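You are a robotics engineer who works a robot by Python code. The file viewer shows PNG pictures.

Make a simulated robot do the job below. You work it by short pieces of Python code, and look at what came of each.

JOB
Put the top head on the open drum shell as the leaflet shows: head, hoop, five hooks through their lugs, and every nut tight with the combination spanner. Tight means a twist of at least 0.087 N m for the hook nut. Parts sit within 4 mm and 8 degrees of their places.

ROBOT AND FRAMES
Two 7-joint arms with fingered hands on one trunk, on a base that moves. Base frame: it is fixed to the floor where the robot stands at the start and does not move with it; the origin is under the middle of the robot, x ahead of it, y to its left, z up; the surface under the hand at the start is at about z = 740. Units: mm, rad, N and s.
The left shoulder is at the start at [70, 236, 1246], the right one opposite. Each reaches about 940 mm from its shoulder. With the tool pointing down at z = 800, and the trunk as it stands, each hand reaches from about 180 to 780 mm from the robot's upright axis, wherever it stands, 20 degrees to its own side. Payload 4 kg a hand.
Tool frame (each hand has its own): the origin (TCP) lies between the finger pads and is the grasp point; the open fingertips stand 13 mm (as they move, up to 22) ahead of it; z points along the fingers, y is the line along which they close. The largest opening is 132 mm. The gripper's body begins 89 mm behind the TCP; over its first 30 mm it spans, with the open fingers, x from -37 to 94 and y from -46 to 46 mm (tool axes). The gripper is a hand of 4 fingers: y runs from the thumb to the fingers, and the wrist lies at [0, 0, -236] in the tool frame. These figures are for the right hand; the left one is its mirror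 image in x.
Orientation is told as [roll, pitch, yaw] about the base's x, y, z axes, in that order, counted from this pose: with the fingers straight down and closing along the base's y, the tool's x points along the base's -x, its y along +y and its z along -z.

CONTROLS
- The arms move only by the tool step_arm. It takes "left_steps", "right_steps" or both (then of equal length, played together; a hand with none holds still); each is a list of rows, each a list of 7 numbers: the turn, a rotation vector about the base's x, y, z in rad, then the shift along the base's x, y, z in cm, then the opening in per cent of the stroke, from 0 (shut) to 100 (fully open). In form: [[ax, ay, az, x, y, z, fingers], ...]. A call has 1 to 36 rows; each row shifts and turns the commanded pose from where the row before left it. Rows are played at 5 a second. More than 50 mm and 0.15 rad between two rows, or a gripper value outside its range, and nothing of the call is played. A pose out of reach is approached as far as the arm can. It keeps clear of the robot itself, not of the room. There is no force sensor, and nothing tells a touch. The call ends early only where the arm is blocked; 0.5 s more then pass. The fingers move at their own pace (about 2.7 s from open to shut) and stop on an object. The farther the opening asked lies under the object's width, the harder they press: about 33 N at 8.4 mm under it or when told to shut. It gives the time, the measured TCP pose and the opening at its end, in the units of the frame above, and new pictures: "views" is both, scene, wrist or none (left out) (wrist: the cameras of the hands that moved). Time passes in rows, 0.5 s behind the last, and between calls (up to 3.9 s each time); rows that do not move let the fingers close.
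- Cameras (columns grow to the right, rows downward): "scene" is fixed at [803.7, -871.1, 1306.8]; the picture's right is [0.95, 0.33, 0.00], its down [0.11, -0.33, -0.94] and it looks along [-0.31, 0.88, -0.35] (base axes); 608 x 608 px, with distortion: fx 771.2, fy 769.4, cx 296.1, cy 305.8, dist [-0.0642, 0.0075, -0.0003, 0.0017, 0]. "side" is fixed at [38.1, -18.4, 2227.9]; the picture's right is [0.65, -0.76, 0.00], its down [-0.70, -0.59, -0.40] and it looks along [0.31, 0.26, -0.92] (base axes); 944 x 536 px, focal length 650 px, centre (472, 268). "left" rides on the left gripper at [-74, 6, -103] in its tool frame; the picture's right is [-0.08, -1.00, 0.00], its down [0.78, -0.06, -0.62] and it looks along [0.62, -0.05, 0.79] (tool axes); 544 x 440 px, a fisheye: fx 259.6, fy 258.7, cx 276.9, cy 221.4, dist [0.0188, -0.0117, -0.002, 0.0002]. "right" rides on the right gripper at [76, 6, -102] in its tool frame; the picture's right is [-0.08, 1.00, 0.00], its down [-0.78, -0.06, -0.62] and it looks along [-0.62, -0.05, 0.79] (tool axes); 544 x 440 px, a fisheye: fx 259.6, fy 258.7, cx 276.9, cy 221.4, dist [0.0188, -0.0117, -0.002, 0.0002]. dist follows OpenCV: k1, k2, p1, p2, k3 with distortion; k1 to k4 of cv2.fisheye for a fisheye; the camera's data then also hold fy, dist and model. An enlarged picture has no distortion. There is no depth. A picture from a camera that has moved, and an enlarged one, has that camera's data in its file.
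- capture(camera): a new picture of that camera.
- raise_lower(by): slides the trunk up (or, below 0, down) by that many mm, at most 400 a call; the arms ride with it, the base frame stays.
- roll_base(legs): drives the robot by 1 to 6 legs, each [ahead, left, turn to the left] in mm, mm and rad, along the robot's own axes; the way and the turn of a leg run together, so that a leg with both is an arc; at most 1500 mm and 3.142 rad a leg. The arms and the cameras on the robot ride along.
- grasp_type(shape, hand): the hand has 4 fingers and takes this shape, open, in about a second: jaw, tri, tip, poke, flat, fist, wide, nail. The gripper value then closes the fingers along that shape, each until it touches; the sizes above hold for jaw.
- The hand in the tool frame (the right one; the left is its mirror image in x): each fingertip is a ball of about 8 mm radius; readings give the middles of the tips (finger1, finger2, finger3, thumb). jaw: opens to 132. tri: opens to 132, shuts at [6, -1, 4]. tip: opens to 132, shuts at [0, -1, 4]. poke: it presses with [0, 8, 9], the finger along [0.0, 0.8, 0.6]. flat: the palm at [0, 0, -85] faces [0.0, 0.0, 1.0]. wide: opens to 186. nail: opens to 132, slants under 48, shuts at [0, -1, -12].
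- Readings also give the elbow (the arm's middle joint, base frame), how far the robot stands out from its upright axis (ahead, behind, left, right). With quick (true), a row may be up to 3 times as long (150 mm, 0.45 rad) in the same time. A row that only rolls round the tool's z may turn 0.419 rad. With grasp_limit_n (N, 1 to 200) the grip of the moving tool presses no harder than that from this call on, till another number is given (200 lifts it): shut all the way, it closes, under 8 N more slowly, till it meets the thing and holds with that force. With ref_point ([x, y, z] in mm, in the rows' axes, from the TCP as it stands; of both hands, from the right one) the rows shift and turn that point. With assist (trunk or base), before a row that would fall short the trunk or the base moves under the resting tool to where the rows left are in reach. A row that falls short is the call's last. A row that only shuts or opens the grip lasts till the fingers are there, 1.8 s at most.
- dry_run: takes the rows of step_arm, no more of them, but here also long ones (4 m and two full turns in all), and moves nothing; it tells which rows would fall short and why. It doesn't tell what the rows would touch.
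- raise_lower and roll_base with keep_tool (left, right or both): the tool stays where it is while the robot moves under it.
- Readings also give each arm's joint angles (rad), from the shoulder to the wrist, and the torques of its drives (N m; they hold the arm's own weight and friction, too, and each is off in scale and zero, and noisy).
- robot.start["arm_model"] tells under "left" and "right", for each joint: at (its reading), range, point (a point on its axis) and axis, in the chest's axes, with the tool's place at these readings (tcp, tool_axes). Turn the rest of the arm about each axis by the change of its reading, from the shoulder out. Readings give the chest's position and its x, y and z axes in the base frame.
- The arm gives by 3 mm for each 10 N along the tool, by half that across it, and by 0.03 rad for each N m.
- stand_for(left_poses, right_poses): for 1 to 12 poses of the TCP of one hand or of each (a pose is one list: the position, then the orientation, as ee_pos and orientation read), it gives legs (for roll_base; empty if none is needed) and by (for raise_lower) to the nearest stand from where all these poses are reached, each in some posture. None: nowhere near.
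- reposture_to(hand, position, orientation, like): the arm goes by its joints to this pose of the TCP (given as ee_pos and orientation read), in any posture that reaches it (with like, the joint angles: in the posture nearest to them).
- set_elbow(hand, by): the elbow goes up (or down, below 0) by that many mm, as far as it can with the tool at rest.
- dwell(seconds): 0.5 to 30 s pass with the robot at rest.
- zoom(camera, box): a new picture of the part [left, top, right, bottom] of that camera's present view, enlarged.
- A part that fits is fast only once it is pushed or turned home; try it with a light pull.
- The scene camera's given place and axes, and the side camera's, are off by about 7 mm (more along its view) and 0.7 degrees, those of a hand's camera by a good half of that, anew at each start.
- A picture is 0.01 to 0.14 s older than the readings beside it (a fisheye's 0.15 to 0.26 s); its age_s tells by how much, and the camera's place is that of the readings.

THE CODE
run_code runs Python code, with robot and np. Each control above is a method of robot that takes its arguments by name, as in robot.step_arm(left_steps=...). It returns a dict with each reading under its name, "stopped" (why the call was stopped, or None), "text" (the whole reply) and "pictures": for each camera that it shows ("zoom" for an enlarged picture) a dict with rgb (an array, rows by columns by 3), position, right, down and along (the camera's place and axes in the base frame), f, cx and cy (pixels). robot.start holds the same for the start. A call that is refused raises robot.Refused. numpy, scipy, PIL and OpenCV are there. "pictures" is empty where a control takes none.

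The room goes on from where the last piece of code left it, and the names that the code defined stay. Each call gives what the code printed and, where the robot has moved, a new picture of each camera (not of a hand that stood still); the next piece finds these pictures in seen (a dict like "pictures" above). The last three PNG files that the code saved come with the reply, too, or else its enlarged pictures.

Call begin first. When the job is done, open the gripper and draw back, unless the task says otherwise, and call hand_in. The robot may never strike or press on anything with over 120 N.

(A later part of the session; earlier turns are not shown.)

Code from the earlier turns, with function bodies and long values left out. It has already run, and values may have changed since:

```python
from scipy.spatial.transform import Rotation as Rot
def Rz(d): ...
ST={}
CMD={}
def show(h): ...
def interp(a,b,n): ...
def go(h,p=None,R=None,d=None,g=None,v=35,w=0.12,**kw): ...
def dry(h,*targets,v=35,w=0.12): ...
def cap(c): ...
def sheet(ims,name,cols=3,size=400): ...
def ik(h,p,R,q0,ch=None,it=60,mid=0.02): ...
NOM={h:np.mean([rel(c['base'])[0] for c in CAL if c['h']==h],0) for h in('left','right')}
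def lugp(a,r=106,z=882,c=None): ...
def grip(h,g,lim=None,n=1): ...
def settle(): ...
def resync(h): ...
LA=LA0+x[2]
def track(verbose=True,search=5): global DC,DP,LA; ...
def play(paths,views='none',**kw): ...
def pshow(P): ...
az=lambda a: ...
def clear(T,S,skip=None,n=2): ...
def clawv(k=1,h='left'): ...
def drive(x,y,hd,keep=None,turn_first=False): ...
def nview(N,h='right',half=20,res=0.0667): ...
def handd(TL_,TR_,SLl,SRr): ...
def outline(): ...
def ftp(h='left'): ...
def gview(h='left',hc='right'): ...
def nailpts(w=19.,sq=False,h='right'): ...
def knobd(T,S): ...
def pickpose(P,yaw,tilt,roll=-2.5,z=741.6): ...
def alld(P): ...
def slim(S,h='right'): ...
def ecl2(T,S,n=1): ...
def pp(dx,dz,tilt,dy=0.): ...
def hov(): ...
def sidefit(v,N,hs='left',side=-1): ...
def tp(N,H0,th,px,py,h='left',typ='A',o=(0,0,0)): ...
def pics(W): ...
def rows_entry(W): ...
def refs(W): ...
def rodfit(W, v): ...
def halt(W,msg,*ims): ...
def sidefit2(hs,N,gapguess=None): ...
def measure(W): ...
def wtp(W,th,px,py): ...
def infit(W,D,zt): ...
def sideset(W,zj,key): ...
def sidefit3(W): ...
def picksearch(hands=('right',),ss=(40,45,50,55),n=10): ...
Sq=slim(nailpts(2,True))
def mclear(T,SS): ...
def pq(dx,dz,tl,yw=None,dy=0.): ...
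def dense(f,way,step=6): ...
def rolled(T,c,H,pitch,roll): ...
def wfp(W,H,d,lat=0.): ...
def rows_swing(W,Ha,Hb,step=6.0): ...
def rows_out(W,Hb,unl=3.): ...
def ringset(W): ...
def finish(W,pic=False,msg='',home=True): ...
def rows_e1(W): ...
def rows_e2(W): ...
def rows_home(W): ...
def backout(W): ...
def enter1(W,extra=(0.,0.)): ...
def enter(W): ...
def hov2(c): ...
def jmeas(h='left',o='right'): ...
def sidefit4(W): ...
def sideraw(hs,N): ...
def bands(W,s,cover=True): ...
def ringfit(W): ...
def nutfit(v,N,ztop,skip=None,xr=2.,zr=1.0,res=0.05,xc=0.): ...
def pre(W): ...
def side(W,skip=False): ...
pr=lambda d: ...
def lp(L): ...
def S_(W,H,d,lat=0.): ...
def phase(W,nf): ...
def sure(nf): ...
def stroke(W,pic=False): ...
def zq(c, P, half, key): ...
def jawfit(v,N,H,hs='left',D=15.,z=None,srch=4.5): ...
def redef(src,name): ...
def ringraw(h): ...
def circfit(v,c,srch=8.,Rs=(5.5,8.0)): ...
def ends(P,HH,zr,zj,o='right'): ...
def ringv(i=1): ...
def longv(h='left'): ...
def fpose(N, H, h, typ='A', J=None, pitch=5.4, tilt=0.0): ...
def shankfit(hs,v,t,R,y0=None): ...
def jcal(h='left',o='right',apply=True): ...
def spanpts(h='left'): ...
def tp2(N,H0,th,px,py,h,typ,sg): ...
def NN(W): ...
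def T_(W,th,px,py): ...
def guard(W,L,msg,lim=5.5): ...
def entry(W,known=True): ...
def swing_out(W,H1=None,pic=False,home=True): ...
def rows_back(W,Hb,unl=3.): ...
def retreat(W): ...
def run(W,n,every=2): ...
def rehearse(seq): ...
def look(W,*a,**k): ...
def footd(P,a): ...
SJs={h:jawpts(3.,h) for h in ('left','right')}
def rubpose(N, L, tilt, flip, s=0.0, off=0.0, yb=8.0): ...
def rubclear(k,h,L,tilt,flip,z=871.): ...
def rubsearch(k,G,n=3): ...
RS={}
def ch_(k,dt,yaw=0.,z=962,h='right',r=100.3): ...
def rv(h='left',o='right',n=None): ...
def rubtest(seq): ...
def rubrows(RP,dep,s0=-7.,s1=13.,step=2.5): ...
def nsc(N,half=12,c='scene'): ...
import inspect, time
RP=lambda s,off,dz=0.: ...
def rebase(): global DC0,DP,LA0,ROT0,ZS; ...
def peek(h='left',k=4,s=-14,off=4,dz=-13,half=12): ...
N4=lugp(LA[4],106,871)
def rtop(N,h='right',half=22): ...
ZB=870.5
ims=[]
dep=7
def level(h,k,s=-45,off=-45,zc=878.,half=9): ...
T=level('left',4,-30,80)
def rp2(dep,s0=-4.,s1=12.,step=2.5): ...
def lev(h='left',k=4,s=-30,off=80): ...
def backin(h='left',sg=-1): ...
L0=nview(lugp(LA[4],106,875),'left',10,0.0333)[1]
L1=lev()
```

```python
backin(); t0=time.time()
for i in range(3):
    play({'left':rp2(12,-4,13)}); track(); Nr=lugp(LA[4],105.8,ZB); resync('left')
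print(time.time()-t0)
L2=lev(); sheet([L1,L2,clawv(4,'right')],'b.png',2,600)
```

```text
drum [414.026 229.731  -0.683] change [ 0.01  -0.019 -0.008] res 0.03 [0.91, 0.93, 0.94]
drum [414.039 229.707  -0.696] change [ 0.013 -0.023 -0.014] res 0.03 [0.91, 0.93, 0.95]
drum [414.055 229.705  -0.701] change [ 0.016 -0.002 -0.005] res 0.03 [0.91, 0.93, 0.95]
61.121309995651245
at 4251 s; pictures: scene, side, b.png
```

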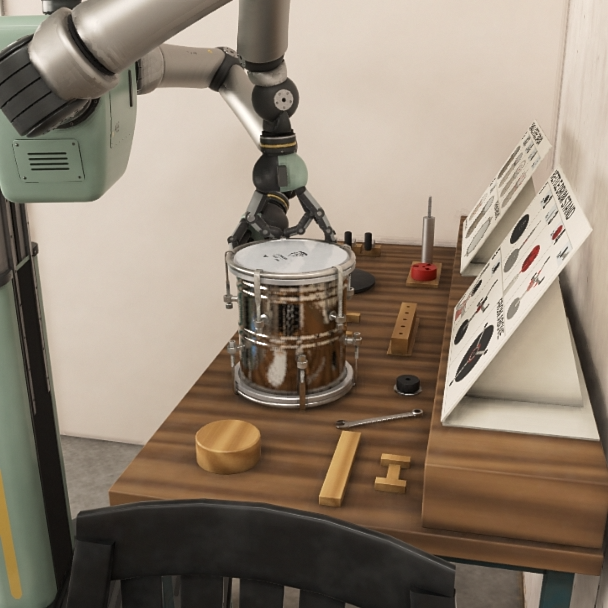

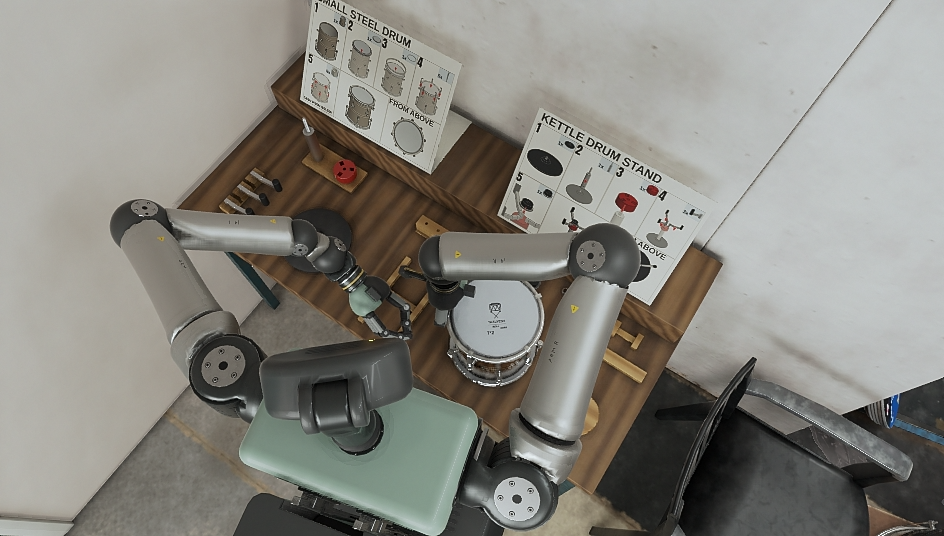

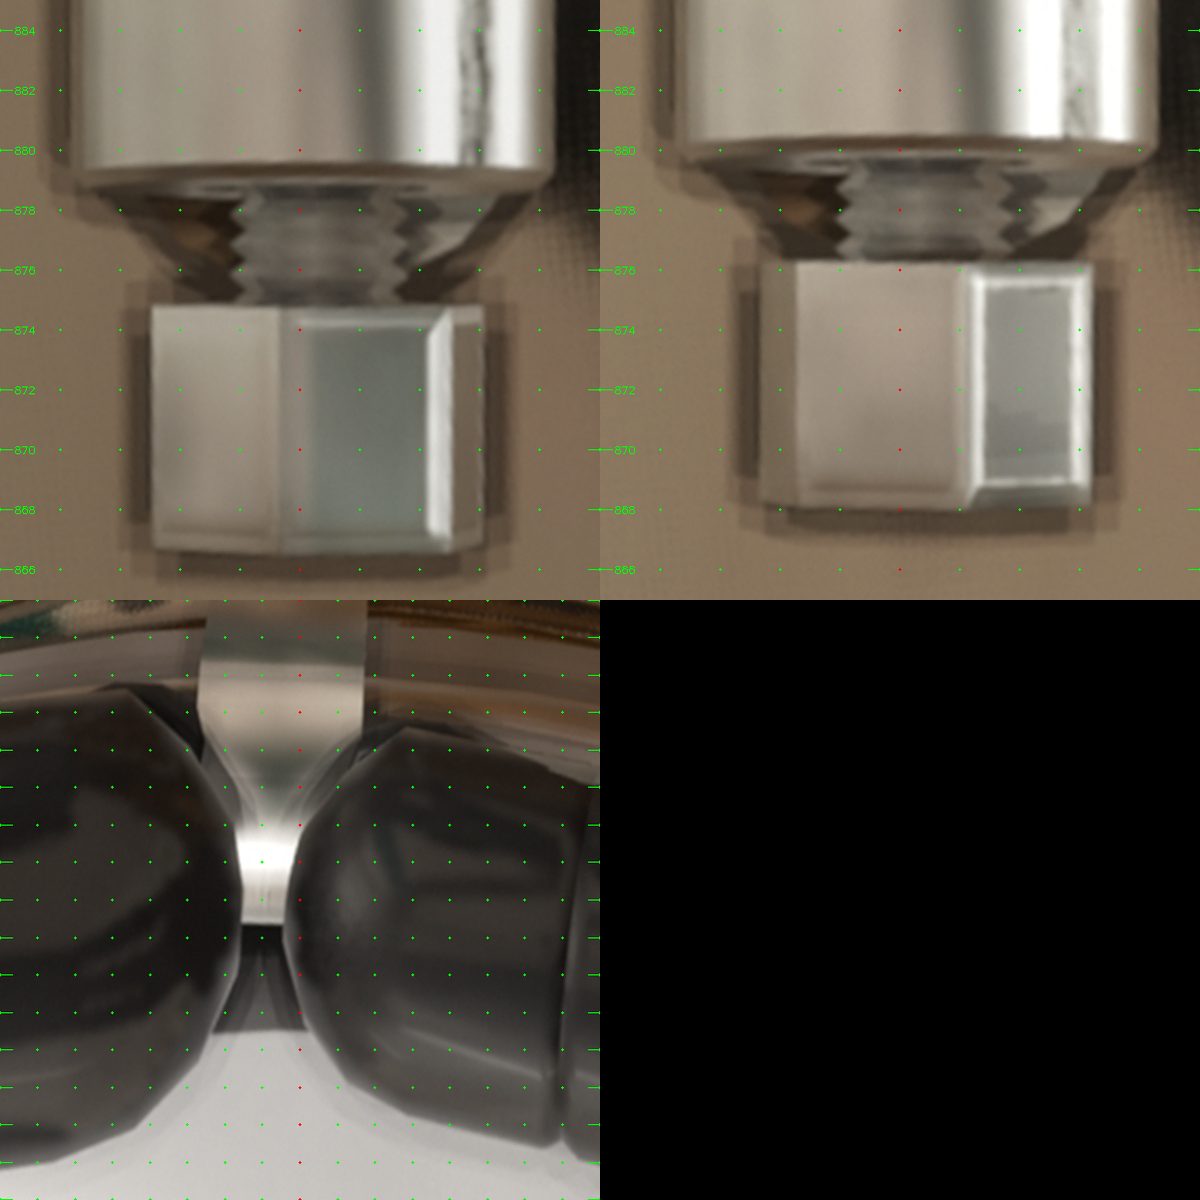

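```python
def rp3(dep,s0=-4.5,s1=14.,n=6):
    P=[RP(s0-0.5,-dep*0.45),RP(s0,-dep)]
    return P+[RP(s,-dep) for s in np.linspace(s0,s1,n+1)[1:]]+[RP(s1+0.5,-dep*0.35),RP(s1-0.5,3),RP(s1*0.3,4),RP(s0-1,3)]
def passes(h,k,n,dep,dzb=0.,rows=None,**kw):
    global Nr,ZB
    for i in range(n):
        play({h:(rows or rp3)(dep,**kw)*3}); d=track(); ZB+=dzb; Nr=lugp(LA[k],105.8,ZB); resync(h)
        if d is None or np.hypot(d[0],d[1])>1.2: print('slid'); return False
    return True
backin(); t0=time.time()
passes('left',4,3,13,0.3)
print(time.time()-t0)
L3=lev(); sheet([L2,L3,clawv(4,'right')],'b.png',2,600)
```

```text
drum [414.1   229.559  -0.727] change [ 0.045 -0.146 -0.026] res 0.02 [0.91, 0.91, 0.96]
drum [414.168 229.549  -0.772] change [ 0.068 -0.01  -0.045] res 0.0 [0.92, 0.92, 0.95]
drum [414.212 229.524  -0.787] change [ 0.044 -0.025 -0.014] res 0.01 [0.92, 0.92, 0.95]
122.62415885925293
at 4281 s; pictures: scene, side, b.png
```

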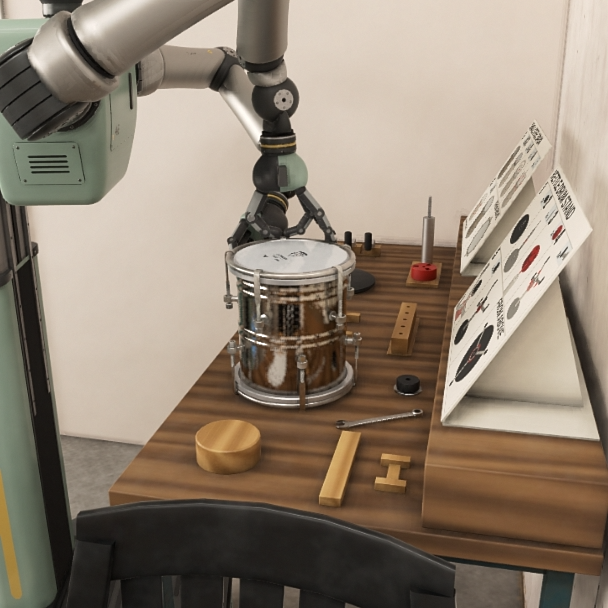

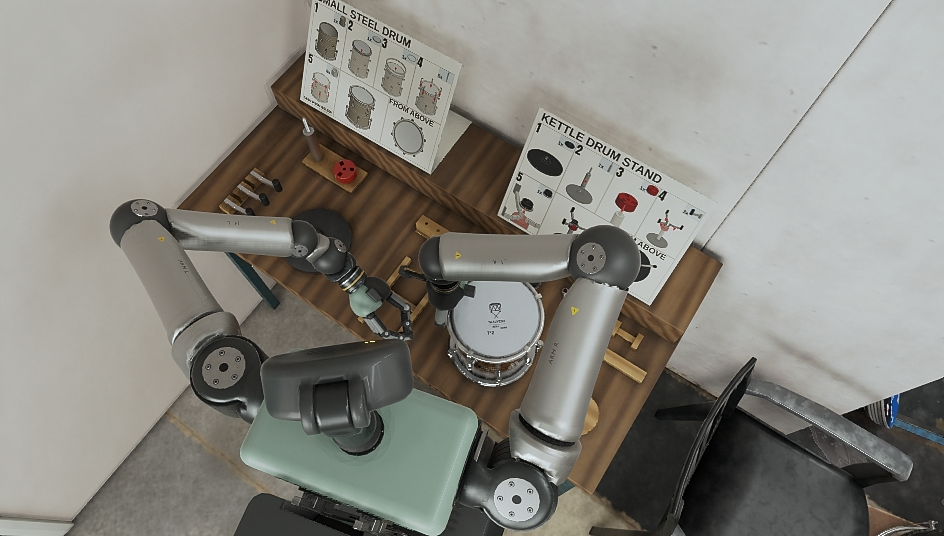

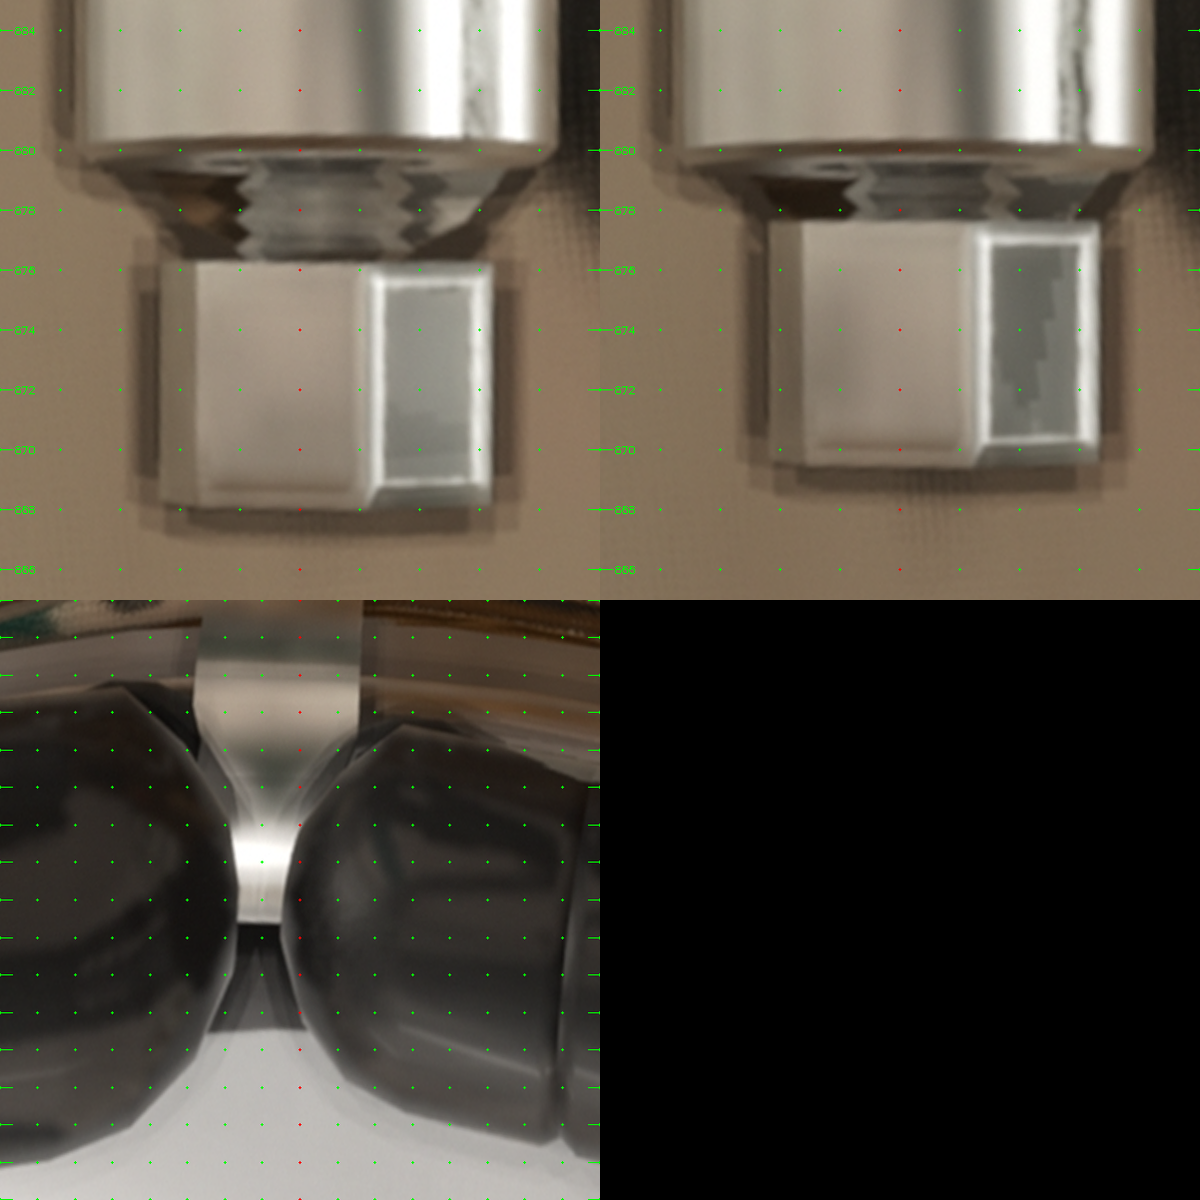

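```python
print(ZB); backin(); t0=time.time()
passes('left',4,4,13,0.3)
print(time.time()-t0,ZB)
L4=lev(); sheet([L3,L4,clawv(4,'right')],'b.png',2,600)
```

```text
871.3999999999999
drum [414.241 229.494  -0.81 ] change [ 0.029 -0.03  -0.023] res 0.01 [0.93, 0.92, 0.95]
drum [414.28  229.462  -0.828] change [ 0.039 -0.032 -0.019] res 0.01 [0.92, 0.92, 0.94]
drum [414.307 229.441  -0.84 ] change [ 0.027 -0.021 -0.012] res 0.01 [0.92, 0.92, 0.93]
drum [414.535 229.201  -0.926] change [ 0.228 -0.24  -0.086] res 0.04 [0.92, 0.93, 0.96]
136.8220419883728 872.5999999999997
at 4318 s; pictures: scene, side, b.png
```

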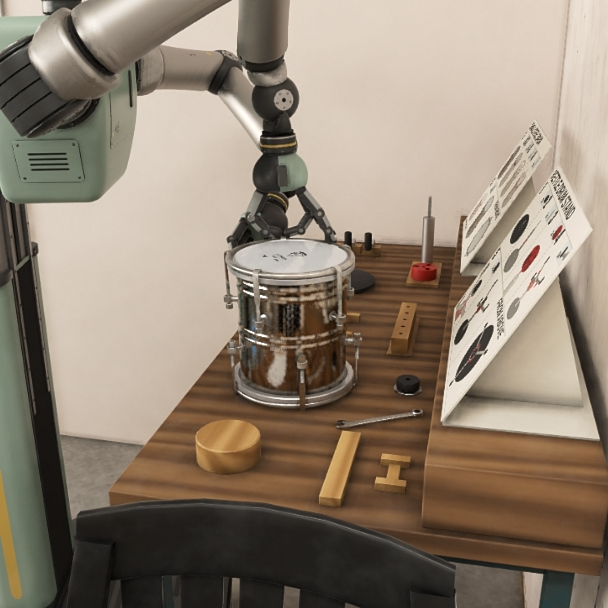

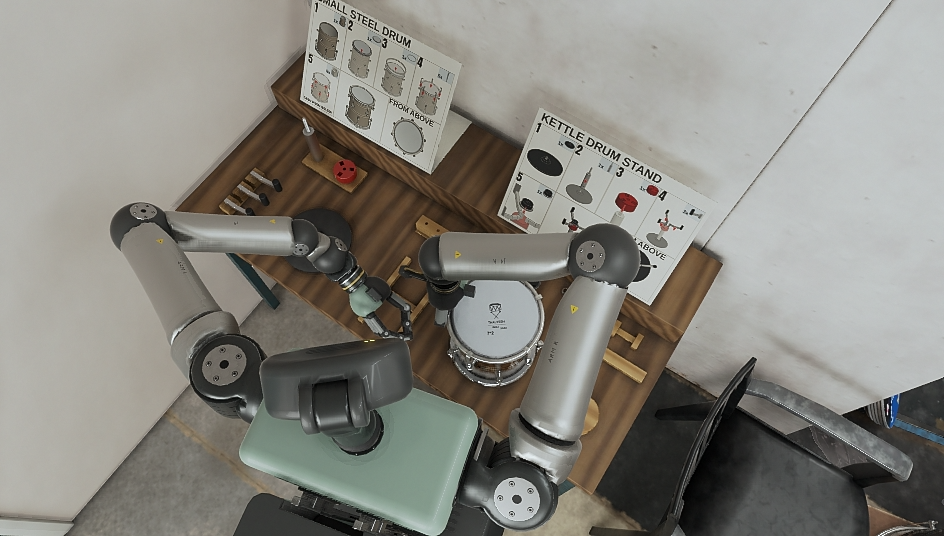

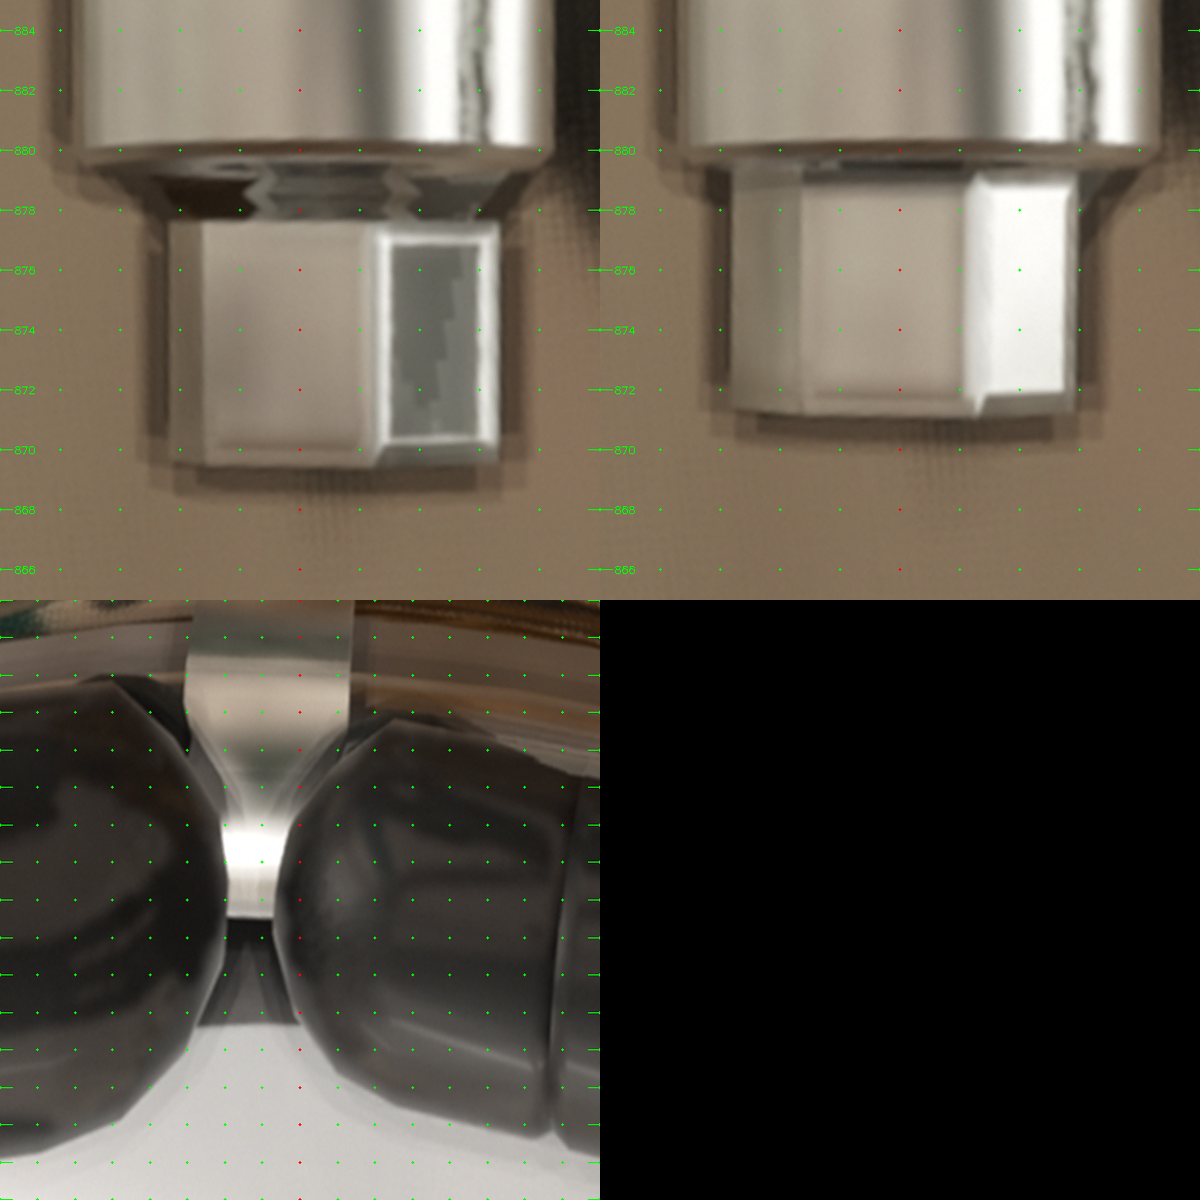

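```python
show('right'); print(ch_(4,-0.8,-3,z=962)[0])
go('right',d=[0,0,1.5],v=3); resync('right'); print(CMD['right'][0])
a=clawv(4,'right')
go('right',d=-2.0*az(LA[4])-1.7*az(LA[4]+90),v=1); settle(); b=clawv(4,'right'); track(); show('right')
sheet([a,b],'b.png',2,600)
```

```text
right pos [366.8 320.1 960.2] ori [  2.865   0.286 -64.916] w 2.9 err [-1.215 -0.606  0.4  ] [0.203 0.244 0.23 ] q [ 2.138  0.113 -2.021  2.107 -0.979  0.253 -2.838]
[370.625 319.326 962.   ]
[367.716 320.648 961.019]
drum [414.505 229.213  -0.917] change [-0.03   0.012  0.009] res 0.03 [0.88, 0.92, 0.96]
right pos [370.4 318.8 961.8] ori [  2.865   0.286 -64.859] w 2.3 err [ 0.258 -0.847  0.781] [ 0.049 -0.104  0.057] q [ 2.138  0.122 -2.023  2.108 -0.979  0.253 -2.845]
at 4321 s; pictures: scene, side, b.png
```

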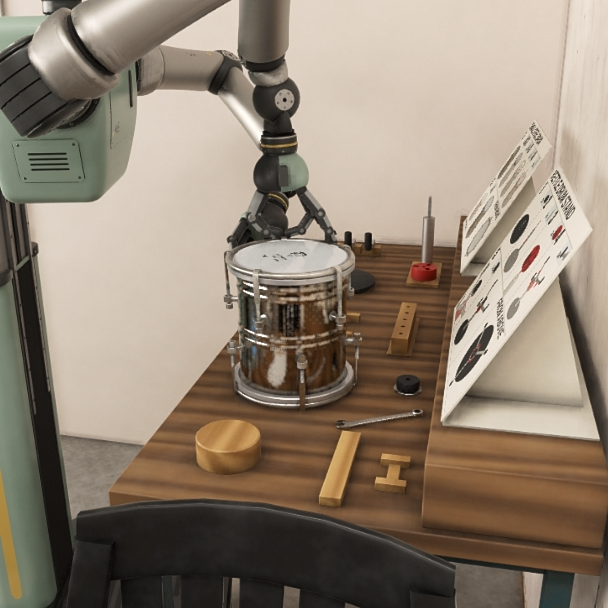

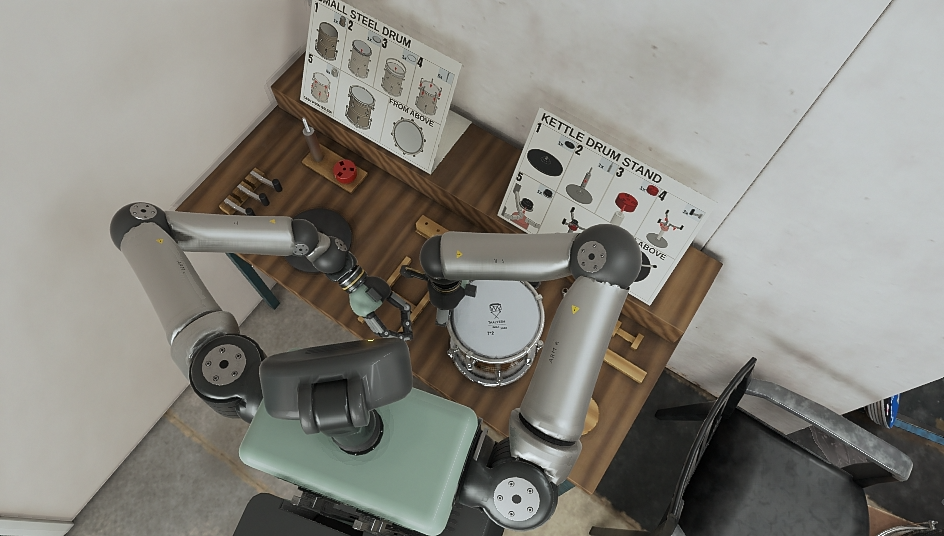

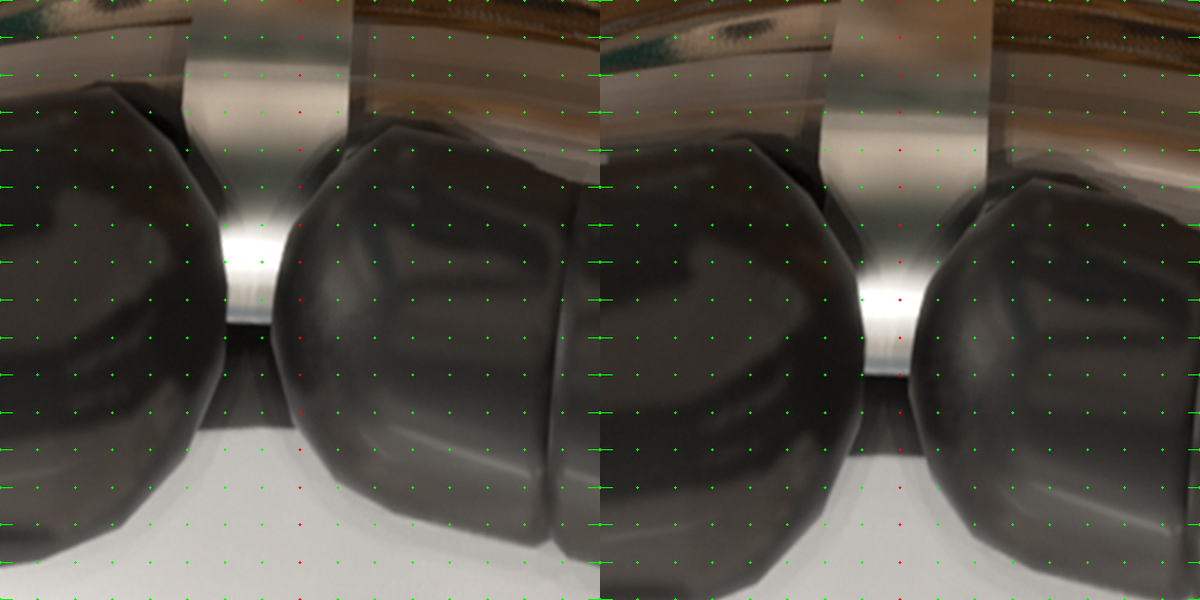

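```python
go('right',d=0.7*az(LA[4]),v=1); go('right',d=[0,0,-1.6],v=2)
ZB=872.3; Nr=lugp(LA[4],105.8,ZB); backin()
passes('left',4,1,13,0.)
L5=lev(); sheet([L4,L5,clawv(4,'right')],'b.png',2,600)
```

```text
drum [414.603 229.163  -0.953] change [ 0.099 -0.05  -0.035] res 0.01 [0.88, 0.92, 0.95]
at 4335 s; pictures: scene, side, b.png
```

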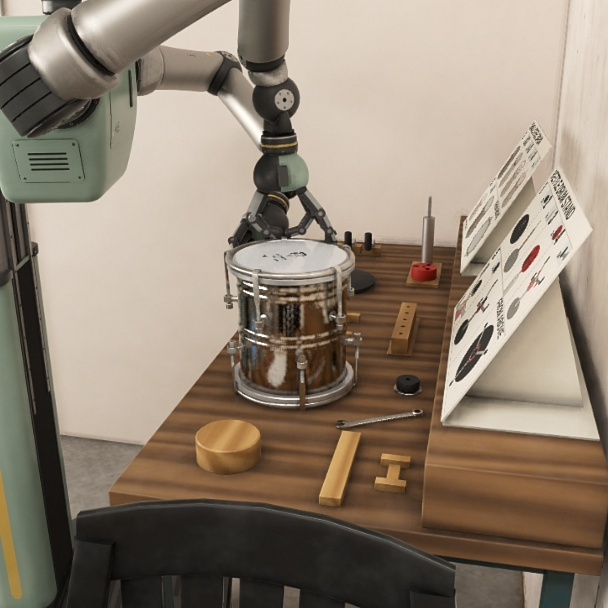

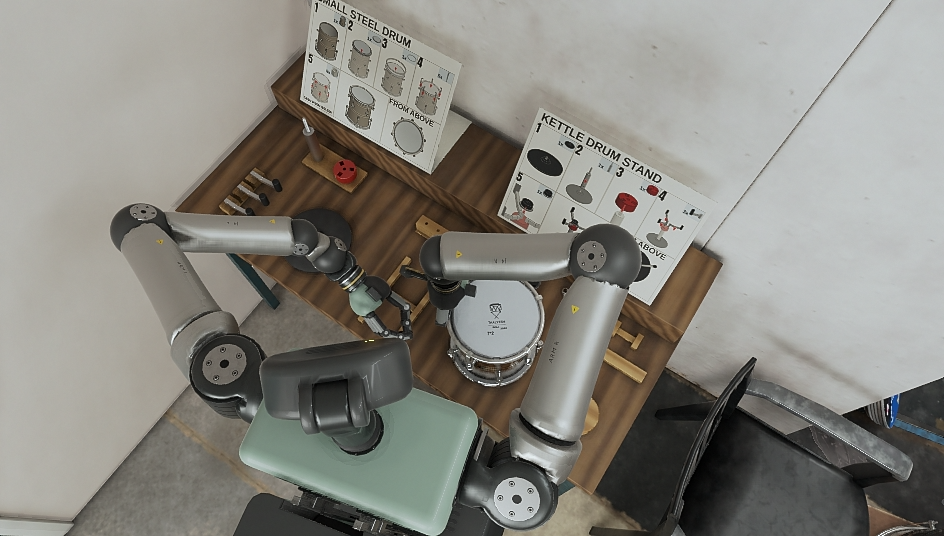

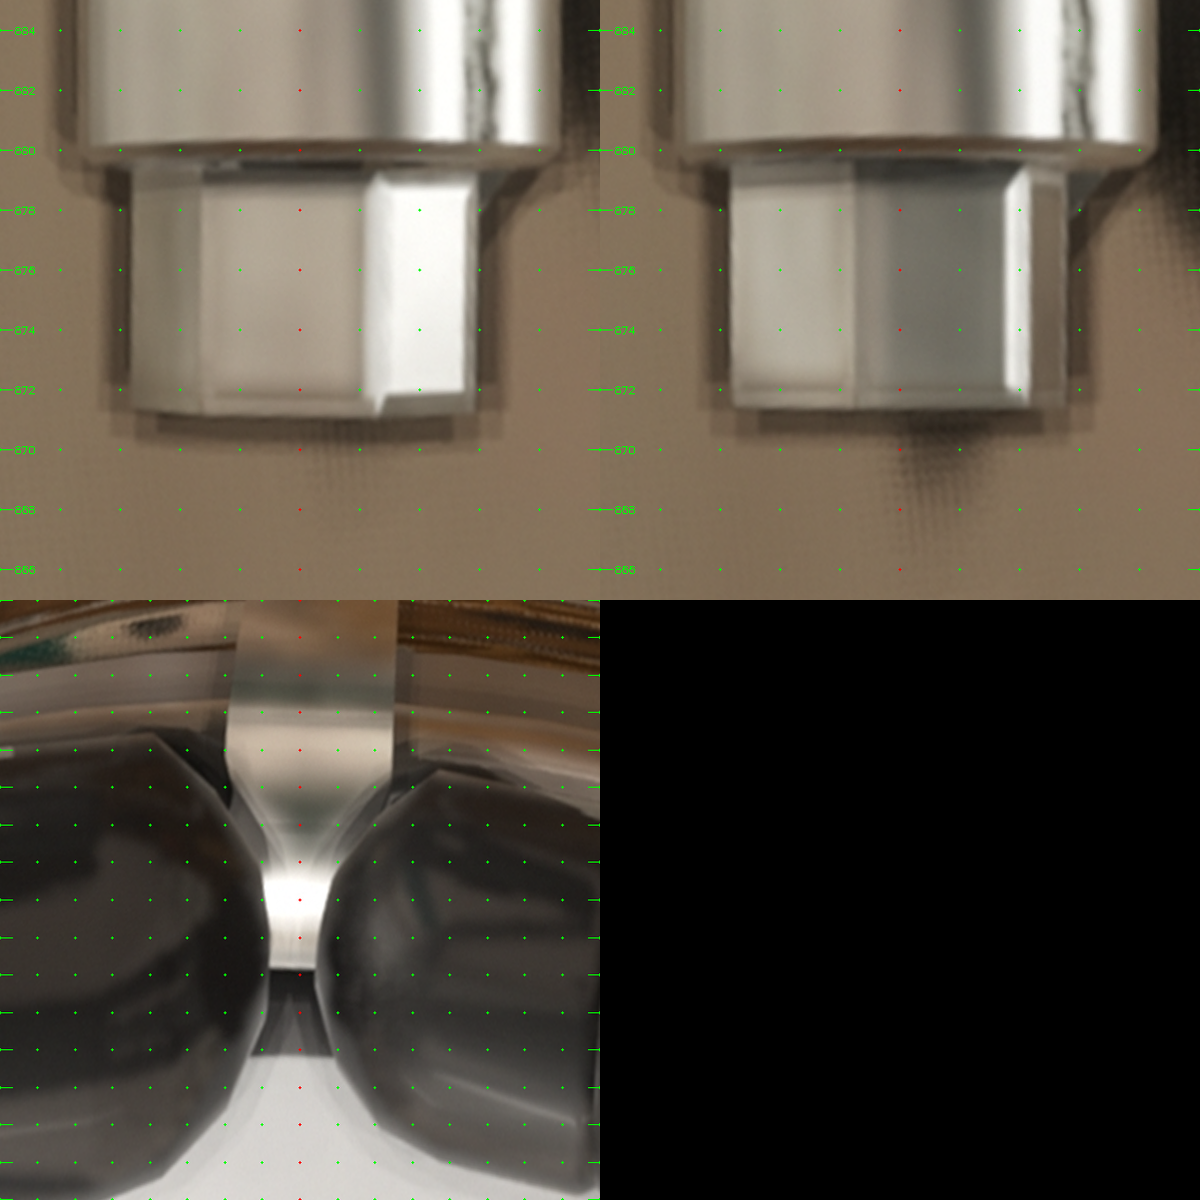

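```python
def unclaw(h,k):
    go(h,d=[0,0,3.0],v=2); settle(); grip(h,14,7); settle(); resync(h); go(h,d=[0,0,25],v=10); track(); return clawv(k,h)
a=unclaw('right',4)
sheet([a,nview(lugp(LA[4],106,875),'left',10,0.0333)[1]],'b.png',2,600)
for k in (0,1,2):
    print(k)
    for r in RS[k][:10]: print(r)
```

```text
drum [414.566 229.165  -0.949] change [-0.037  0.001  0.004] res 0.02 [0.89, 0.92, 0.96]
0
(np.float64(0.57), 'right', True, 20, 45, [-200.0, 400.0, 1240.0, -35.0], [0.9, 0.4, -1.3, 1.8, -0.7, -0.6, -0.2], [2.0, 0.5, -2.1, 1.8, -1.1, 0.3, 2.0])
(np.float64(0.57), 'right', True, 20, 60, [-200.0, 400.0, 1240.0, -35.0], [0.6, 0.5, -1.1, 1.8, -0.4, -0.5, -0.7], [2.0, 0.5, -2.1, 1.8, -1.1, 0.3, 2.0])
(np.float64(0.57), 'right', True, 30, 45, [-200.0, 400.0, 1240.0, -35.0], [1.1, 0.5, -1.4, 1.8, -0.7, -0.3, -0.3], [2.0, 0.5, -2.1, 1.8, -1.1, 0.3, 2.0])
(np.float64(0.57), 'right', True, 30, 60, [-200.0, 400.0, 1240.0, -35.0], [0.7, 0.5, -1.2, 1.8, -0.6, -0.3, -0.7], [2.0, 0.5, -2.1, 1.8, -1.1, 0.3, 2.0])
(np.float64(0.57), 'right', False, -20, 60, [-200.0, 400.0, 1240.0, -35.0], [0.9, 0.2, -1.9, 1.8, 0.8, -1.2, 2.4], [2.0, 0.5, -2.1, 1.8, -1.1, 0.3, 2.0])
(np.float64(0.55), 'left', False, -30, 60, [-200.0, 400.0, 1240.0, -10.0], [1.2, 0.2, -2.0, 1.9, -0.4, -1.5, 0.7], [2.0, 0.3, -2.2, 1.7, -1.0, 0.4, 1.1])
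(np.float64(0.54), 'left', False, -30, 45, [-200.0, 260.0, 1240.0, 15.0], [1.0, 0.2, -1.5, 1.9, -0.8, -1.1, 0.3], [2.1, 0.6, -2.2, 2.0, -1.1, 0.3, 1.5])
(np.float64(0.54), 'left', False, -30, 60, [-200.0, 260.0, 1240.0, 15.0], [0.6, 0.3, -1.6, 1.9, 0.5, -1.0, -1.0], [2.1, 0.6, -2.2, 2.0, -1.1, 0.3, 1.5])
(np.float64(0.54), 'left', False, -20, 45, [-200.0, 260.0, 1240.0, 15.0], [0.7, 0.2, -1.4, 1.9, -0.3, -1.4, -0.3], [2.1, 0.6, -2.2, 2.0, -1.1, 0.3, 1.5])
(np.float64(0.54), 'right', True, 20, 45, [-200.0, 120.0, 1240.0, -10.0], [0.8, 0.2, -1.3, 1.9, -0.7, -1.2, -0.0], [2.1, 0.6, -2.2, 2.0, -1.1, 0.3, 1.6])
1
(np.float64(0.62), 'right', False, -30, 60, [0.0, 400.0, 1240.0, -35.0], [0.7, 0.8, -1.0, 1.8, -0.7, 0.2, 2.3], [2.1, 0.1, -2.1, 1.8, -1.0, 0.4, -2.6])
(np.float64(0.62), 'right', False, -20, 60, [0.0, 400.0, 1240.0, -35.0], [1.0, 0.8, -1.4, 1.7, -0.7, 0.4, 2.3], [2.1, 0.1, -2.1, 1.8, -1.0, 0.4, -2.6])
(np.float64(0.51), 'right', True, 20, 45, [0.0, 400.0, 1240.0, -35.0], [1.5, 0.3, -2.0, 1.3, -1.0, 0.9, -1.3], [2.1, 0.1, -2.1, 1.8, -1.0, 0.4, -2.6])
(np.float64(0.5), 'right', True, 20, 60, [0.0, 400.0, 1240.0, -35.0], [1.4, 0.3, -2.1, 1.0, -1.0, 1.2, -1.5], [2.1, 0.1, -2.1, 1.8, -1.0, 0.4, -2.6])
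(np.float64(0.42), 'right', True, 30, 45, [0.0, 400.0, 1240.0, -35.0], [1.6, 0.2, -2.1, 1.1, -1.0, 1.0, -1.5], [2.1, 0.1, -2.1, 1.8, -1.0, 0.4, -2.6])
(np.float64(0.38), 'right', True, 20, 45, [-200.0, 120.0, 1240.0, -10.0], [1.5, 0.2, -1.9, 1.1, -0.6, 0.7, -0.8], [1.9, 0.3, -2.1, 1.6, -1.2, 0.3, 2.7])
(np.float64(0.38), 'right', True, 20, 60, [-200.0, 120.0, 1240.0, -10.0], [1.4, 0.2, -1.9, 0.9, -0.4, 0.9, -0.7], [1.9, 0.3, -2.1, 1.6, -1.2, 0.3, 2.7])
(np.float64(0.38), 'right', True, 30, 45, [-200.0, 120.0, 1240.0, -10.0], [1.5, 0.0, -2.1, 0.8, -0.6, 1.0, -0.9], [1.9, 0.3, -2.1, 1.6, -1.2, 0.3, 2.7])
(np.float64(0.38), 'right', True, 30, 60, [-200.0, 120.0, 1240.0, -10.0], [1.4, 0.0, -2.1, 0.6, -0.3, 1.3, -0.8], [1.9, 0.3, -2.1, 1.6, -1.2, 0.3, 2.7])
(np.float64(0.38), 'right', False, -30, 60, [-200.0, 120.0, 1240.0, -10.0], [0.4, 0.3, -0.7, 1.7, -0.7, -0.5, 2.2], [1.9, 0.3, -2.1, 1.6, -1.2, 0.3, 2.7])
2
(np.float64(0.42), 'right', False, -30, 60, [0.0, 120.0, 1240.0, 15.0], [1.3, 0.8, -1.8, 1.4, -0.7, 0.8, 2.1], [2.0, -0.1, -2.1, 1.5, -1.1, 0.4, -2.3])
(np.float64(0.42), 'right', False, -30, 60, [0.0, 260.0, 1240.0, -10.0], [1.4, 0.1, -2.1, 0.8, -0.9, 1.3, 1.7], [2.1, 0.1, -2.1, 1.7, -1.0, 0.4, -1.9])
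(np.float64(0.42), 'right', False, -20, 60, [0.0, 120.0, 1240.0, 15.0], [1.4, 0.6, -1.9, 1.2, -0.8, 1.0, 1.9], [2.0, -0.1, -2.1, 1.5, -1.1, 0.4, -2.3])
(np.float64(0.38), 'right', False, -30, 60, [0.0, 120.0, 1240.0, -10.0], [1.4, -0.0, -2.1, 0.8, -0.6, 1.2, 2.1], [2.1, 0.4, -2.2, 2.0, -1.1, 0.3, -2.0])
(np.float64(0.22), 'right', False, -20, 60, [0.0, 120.0, 1240.0, -10.0], [1.4, -0.2, -2.3, 0.5, -0.2, 1.5, 2.3], [2.1, 0.4, -2.2, 2.0, -1.1, 0.3, -2.0])
(np.float64(0.16), 'right', False, -20, 60, [0.0, 260.0, 1240.0, -10.0], [1.4, 0.0, -2.4, 0.7, -0.4, 1.6, 2.0], [2.1, 0.1, -2.1, 1.7, -1.0, 0.4, -1.9])
at 4340 s; pictures: scene, right, side, b.png
```

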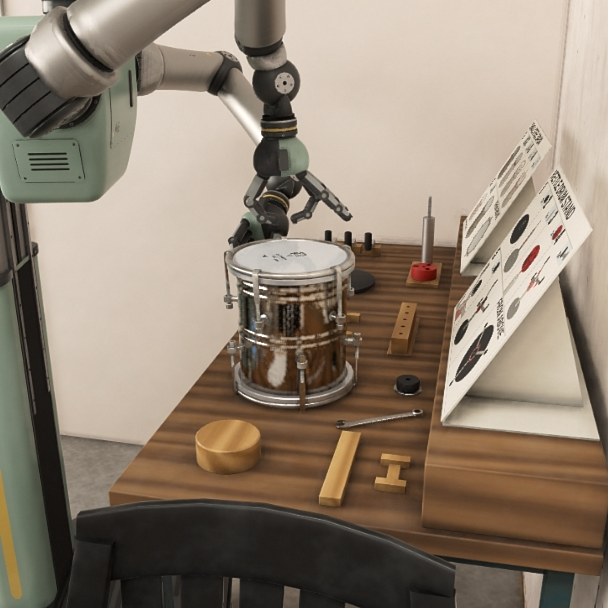

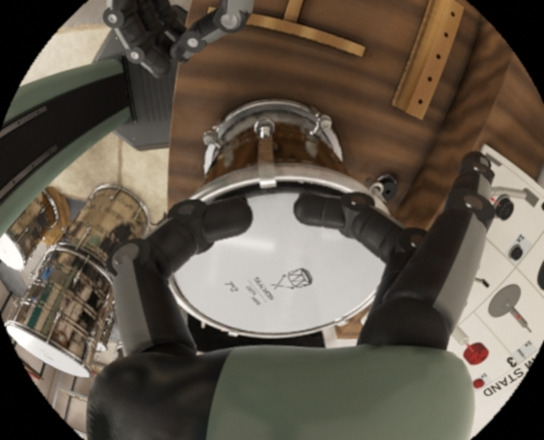

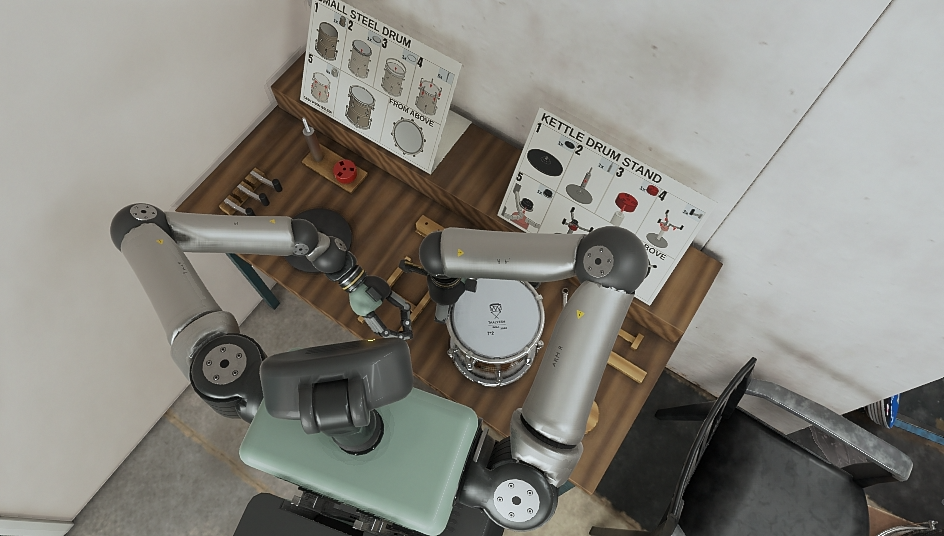

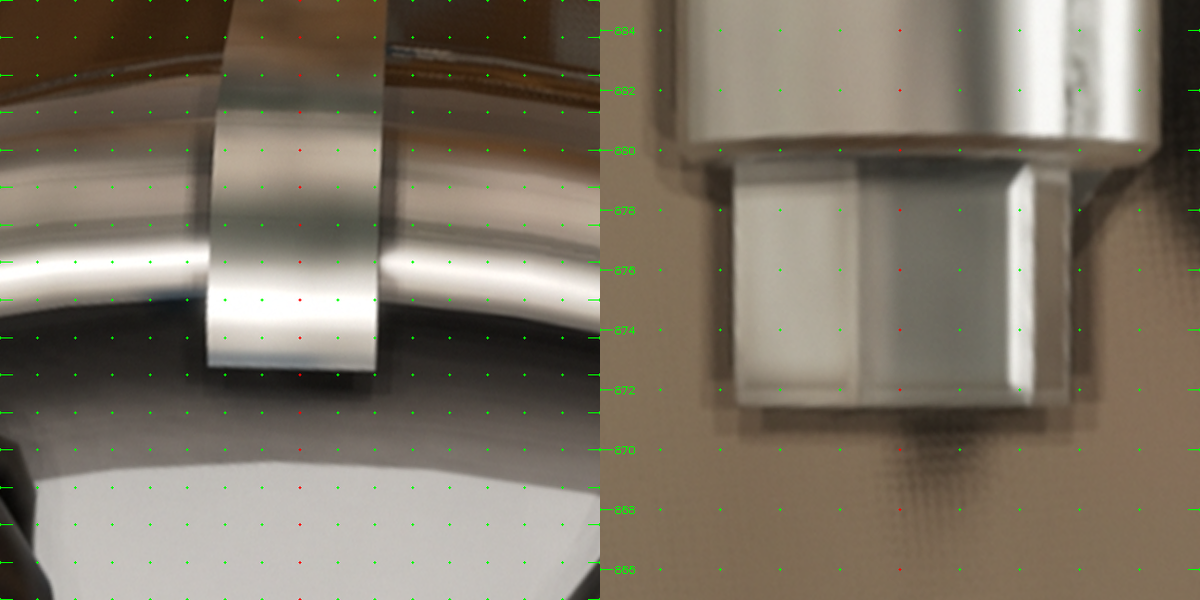

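```python
go('right',d=[0,0,50],v=25)
drive(-200,260,15)
Rr=CMD['right'][1]; pr_=CMD['right'][0]
k=0; ZB=870.5; Nr=lugp(LA[0],105.8,ZB); Lr=LA[0]-28
T=RP(-70,10,15)
for sd_ in ([0.6,0.3,-1.6,1.9,0.5,-1.0,-1.0],ST['left_joint angles']):
    print(ik('left',*T,sd_),ik('left',*RP(0,0),sd_),ik('left',*level('left',0,-30,80),sd_))
show('left');show('right')
P=interp(CMD['left'],T,8); print([mclear(x,[SJs['left']]) for x in P]); print(dry('left',*P,RP(0,0)))
Tc=ch_(0,-0.8,-3,z=1020)
PR=[(pr_+(Tc[0]-pr_)*s,Rz(-s*((np.degrees(Rot.from_matrix(Rr@Tc[1].T).as_rotvec()[2]))%360))@Rr) for s in np.linspace(0,1,7)[1:]]
pshow(PR); print(dry('right',*PR,Tc,ch_(0,-0.8,-3,z=961)))
```

```text
base None [-199.0, 259.9, 0.269] [-197.6, 264.9, 1239.2] {}
(array([ 0.193,  0.171, -1.434,  2.069,  1.016, -0.943, -1.78 ]), np.float64(5.835979666880315e-13), np.float64(0.4443009153848694)) (array([ 0.522,  0.19 , -1.527,  1.878,  0.671, -1.041, -1.183]), np.float64(3.3241224221112774e-13), np.float64(0.591921058067199)) (array([ 0.964, -0.063, -2.05 ,  1.884,  1.042, -1.381, -0.925]), np.float64(1.5262243960720967e-13), np.float64(0.3383947457669331))
(array([ 0.249,  0.183, -1.486,  2.066,  1.048, -0.964, -1.741]), np.float64(3.6586976951543777e-13), np.float64(0.4182915607641644)) (array([ 0.739,  0.214, -1.718,  1.883,  0.61 , -1.112, -0.882]), np.float64(9.515960210727254e-13), np.float64(0.6149326723075884)) (array([ 1.072, -0.036, -2.046,  1.925,  0.625, -1.419, -0.473]), np.float64(2.6984601389250174e-13), np.float64(0.3649577331036127))
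left pos [ 90.  431.7 885.6] ori [ 0.172 57.983 85.543] w 0.0 err [-0.2   -0.145  0.193] [0. 0. 0.] q [ 1.471  1.089 -2.058  2.121 -0.501  0.508 -0.904]
right pos [ 177.1  375.  1035.9] ori [  2.865   0.229 -69.786] w 18.4 err [ 0.012 -0.262 -0.255] [0. 0. 0.] q [ 2.272  0.178 -1.916  2.107 -1.044  0.435 -2.855]
[(176.0, 'H', 9), (168.2, 'H', 7), (161.6, 'H', 7), (145.3, 'low4', 15), (123.8, 'low4', 15), (103.6, 'lug0', 31), (77.9, 'lug0', 31), (57.0, 'lug0', 31)]
every row is in reach
left fingertips at the last pose, as now bent (base frame): [[281.0, 207.0, 831.0], [294.0, 200.0, 850.0], [304.0, 200.0, 870.0], [295.0, 212.0, 851.0]]
[ 200.  349. 1033.] z [ 0.05 -0.02 -1.  ] x [0.46 0.89 0.  ] wrist [ 189.  353. 1269.]
[ 223.  322. 1031.] z [ 0.02 -0.05 -1.  ] x [0.96 0.27 0.  ] wrist [ 219.  333. 1266.]
[ 246.  295. 1028.] z [-0.02 -0.04 -1.  ] x [ 0.85 -0.53  0.  ] wrist [ 252.  306. 1264.]
[ 269.  269. 1025.] z [-0.05 -0.01 -1.  ] x [ 0.19 -0.98  0.  ] wrist [ 281.  272. 1261.]
[ 292.  242. 1023.] z [-0.04  0.03 -1.  ] x [-0.59 -0.8   0.  ] wrist [ 302.  236. 1258.]
[ 315.  215. 1020.] z [-0.01  0.05 -1.  ] x [-0.99 -0.11  0.  ] wrist [ 317.  204. 1256.]
every row is in reach
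right fingertips at the last pose, as now bent (base frame): [[281.0, 313.0, 979.0], [313.0, 231.0, 972.0], [327.0, 316.0, 978.0], [317.0, 194.0, 972.0]]
at 4344 s; pictures: scene, right, left, side
```

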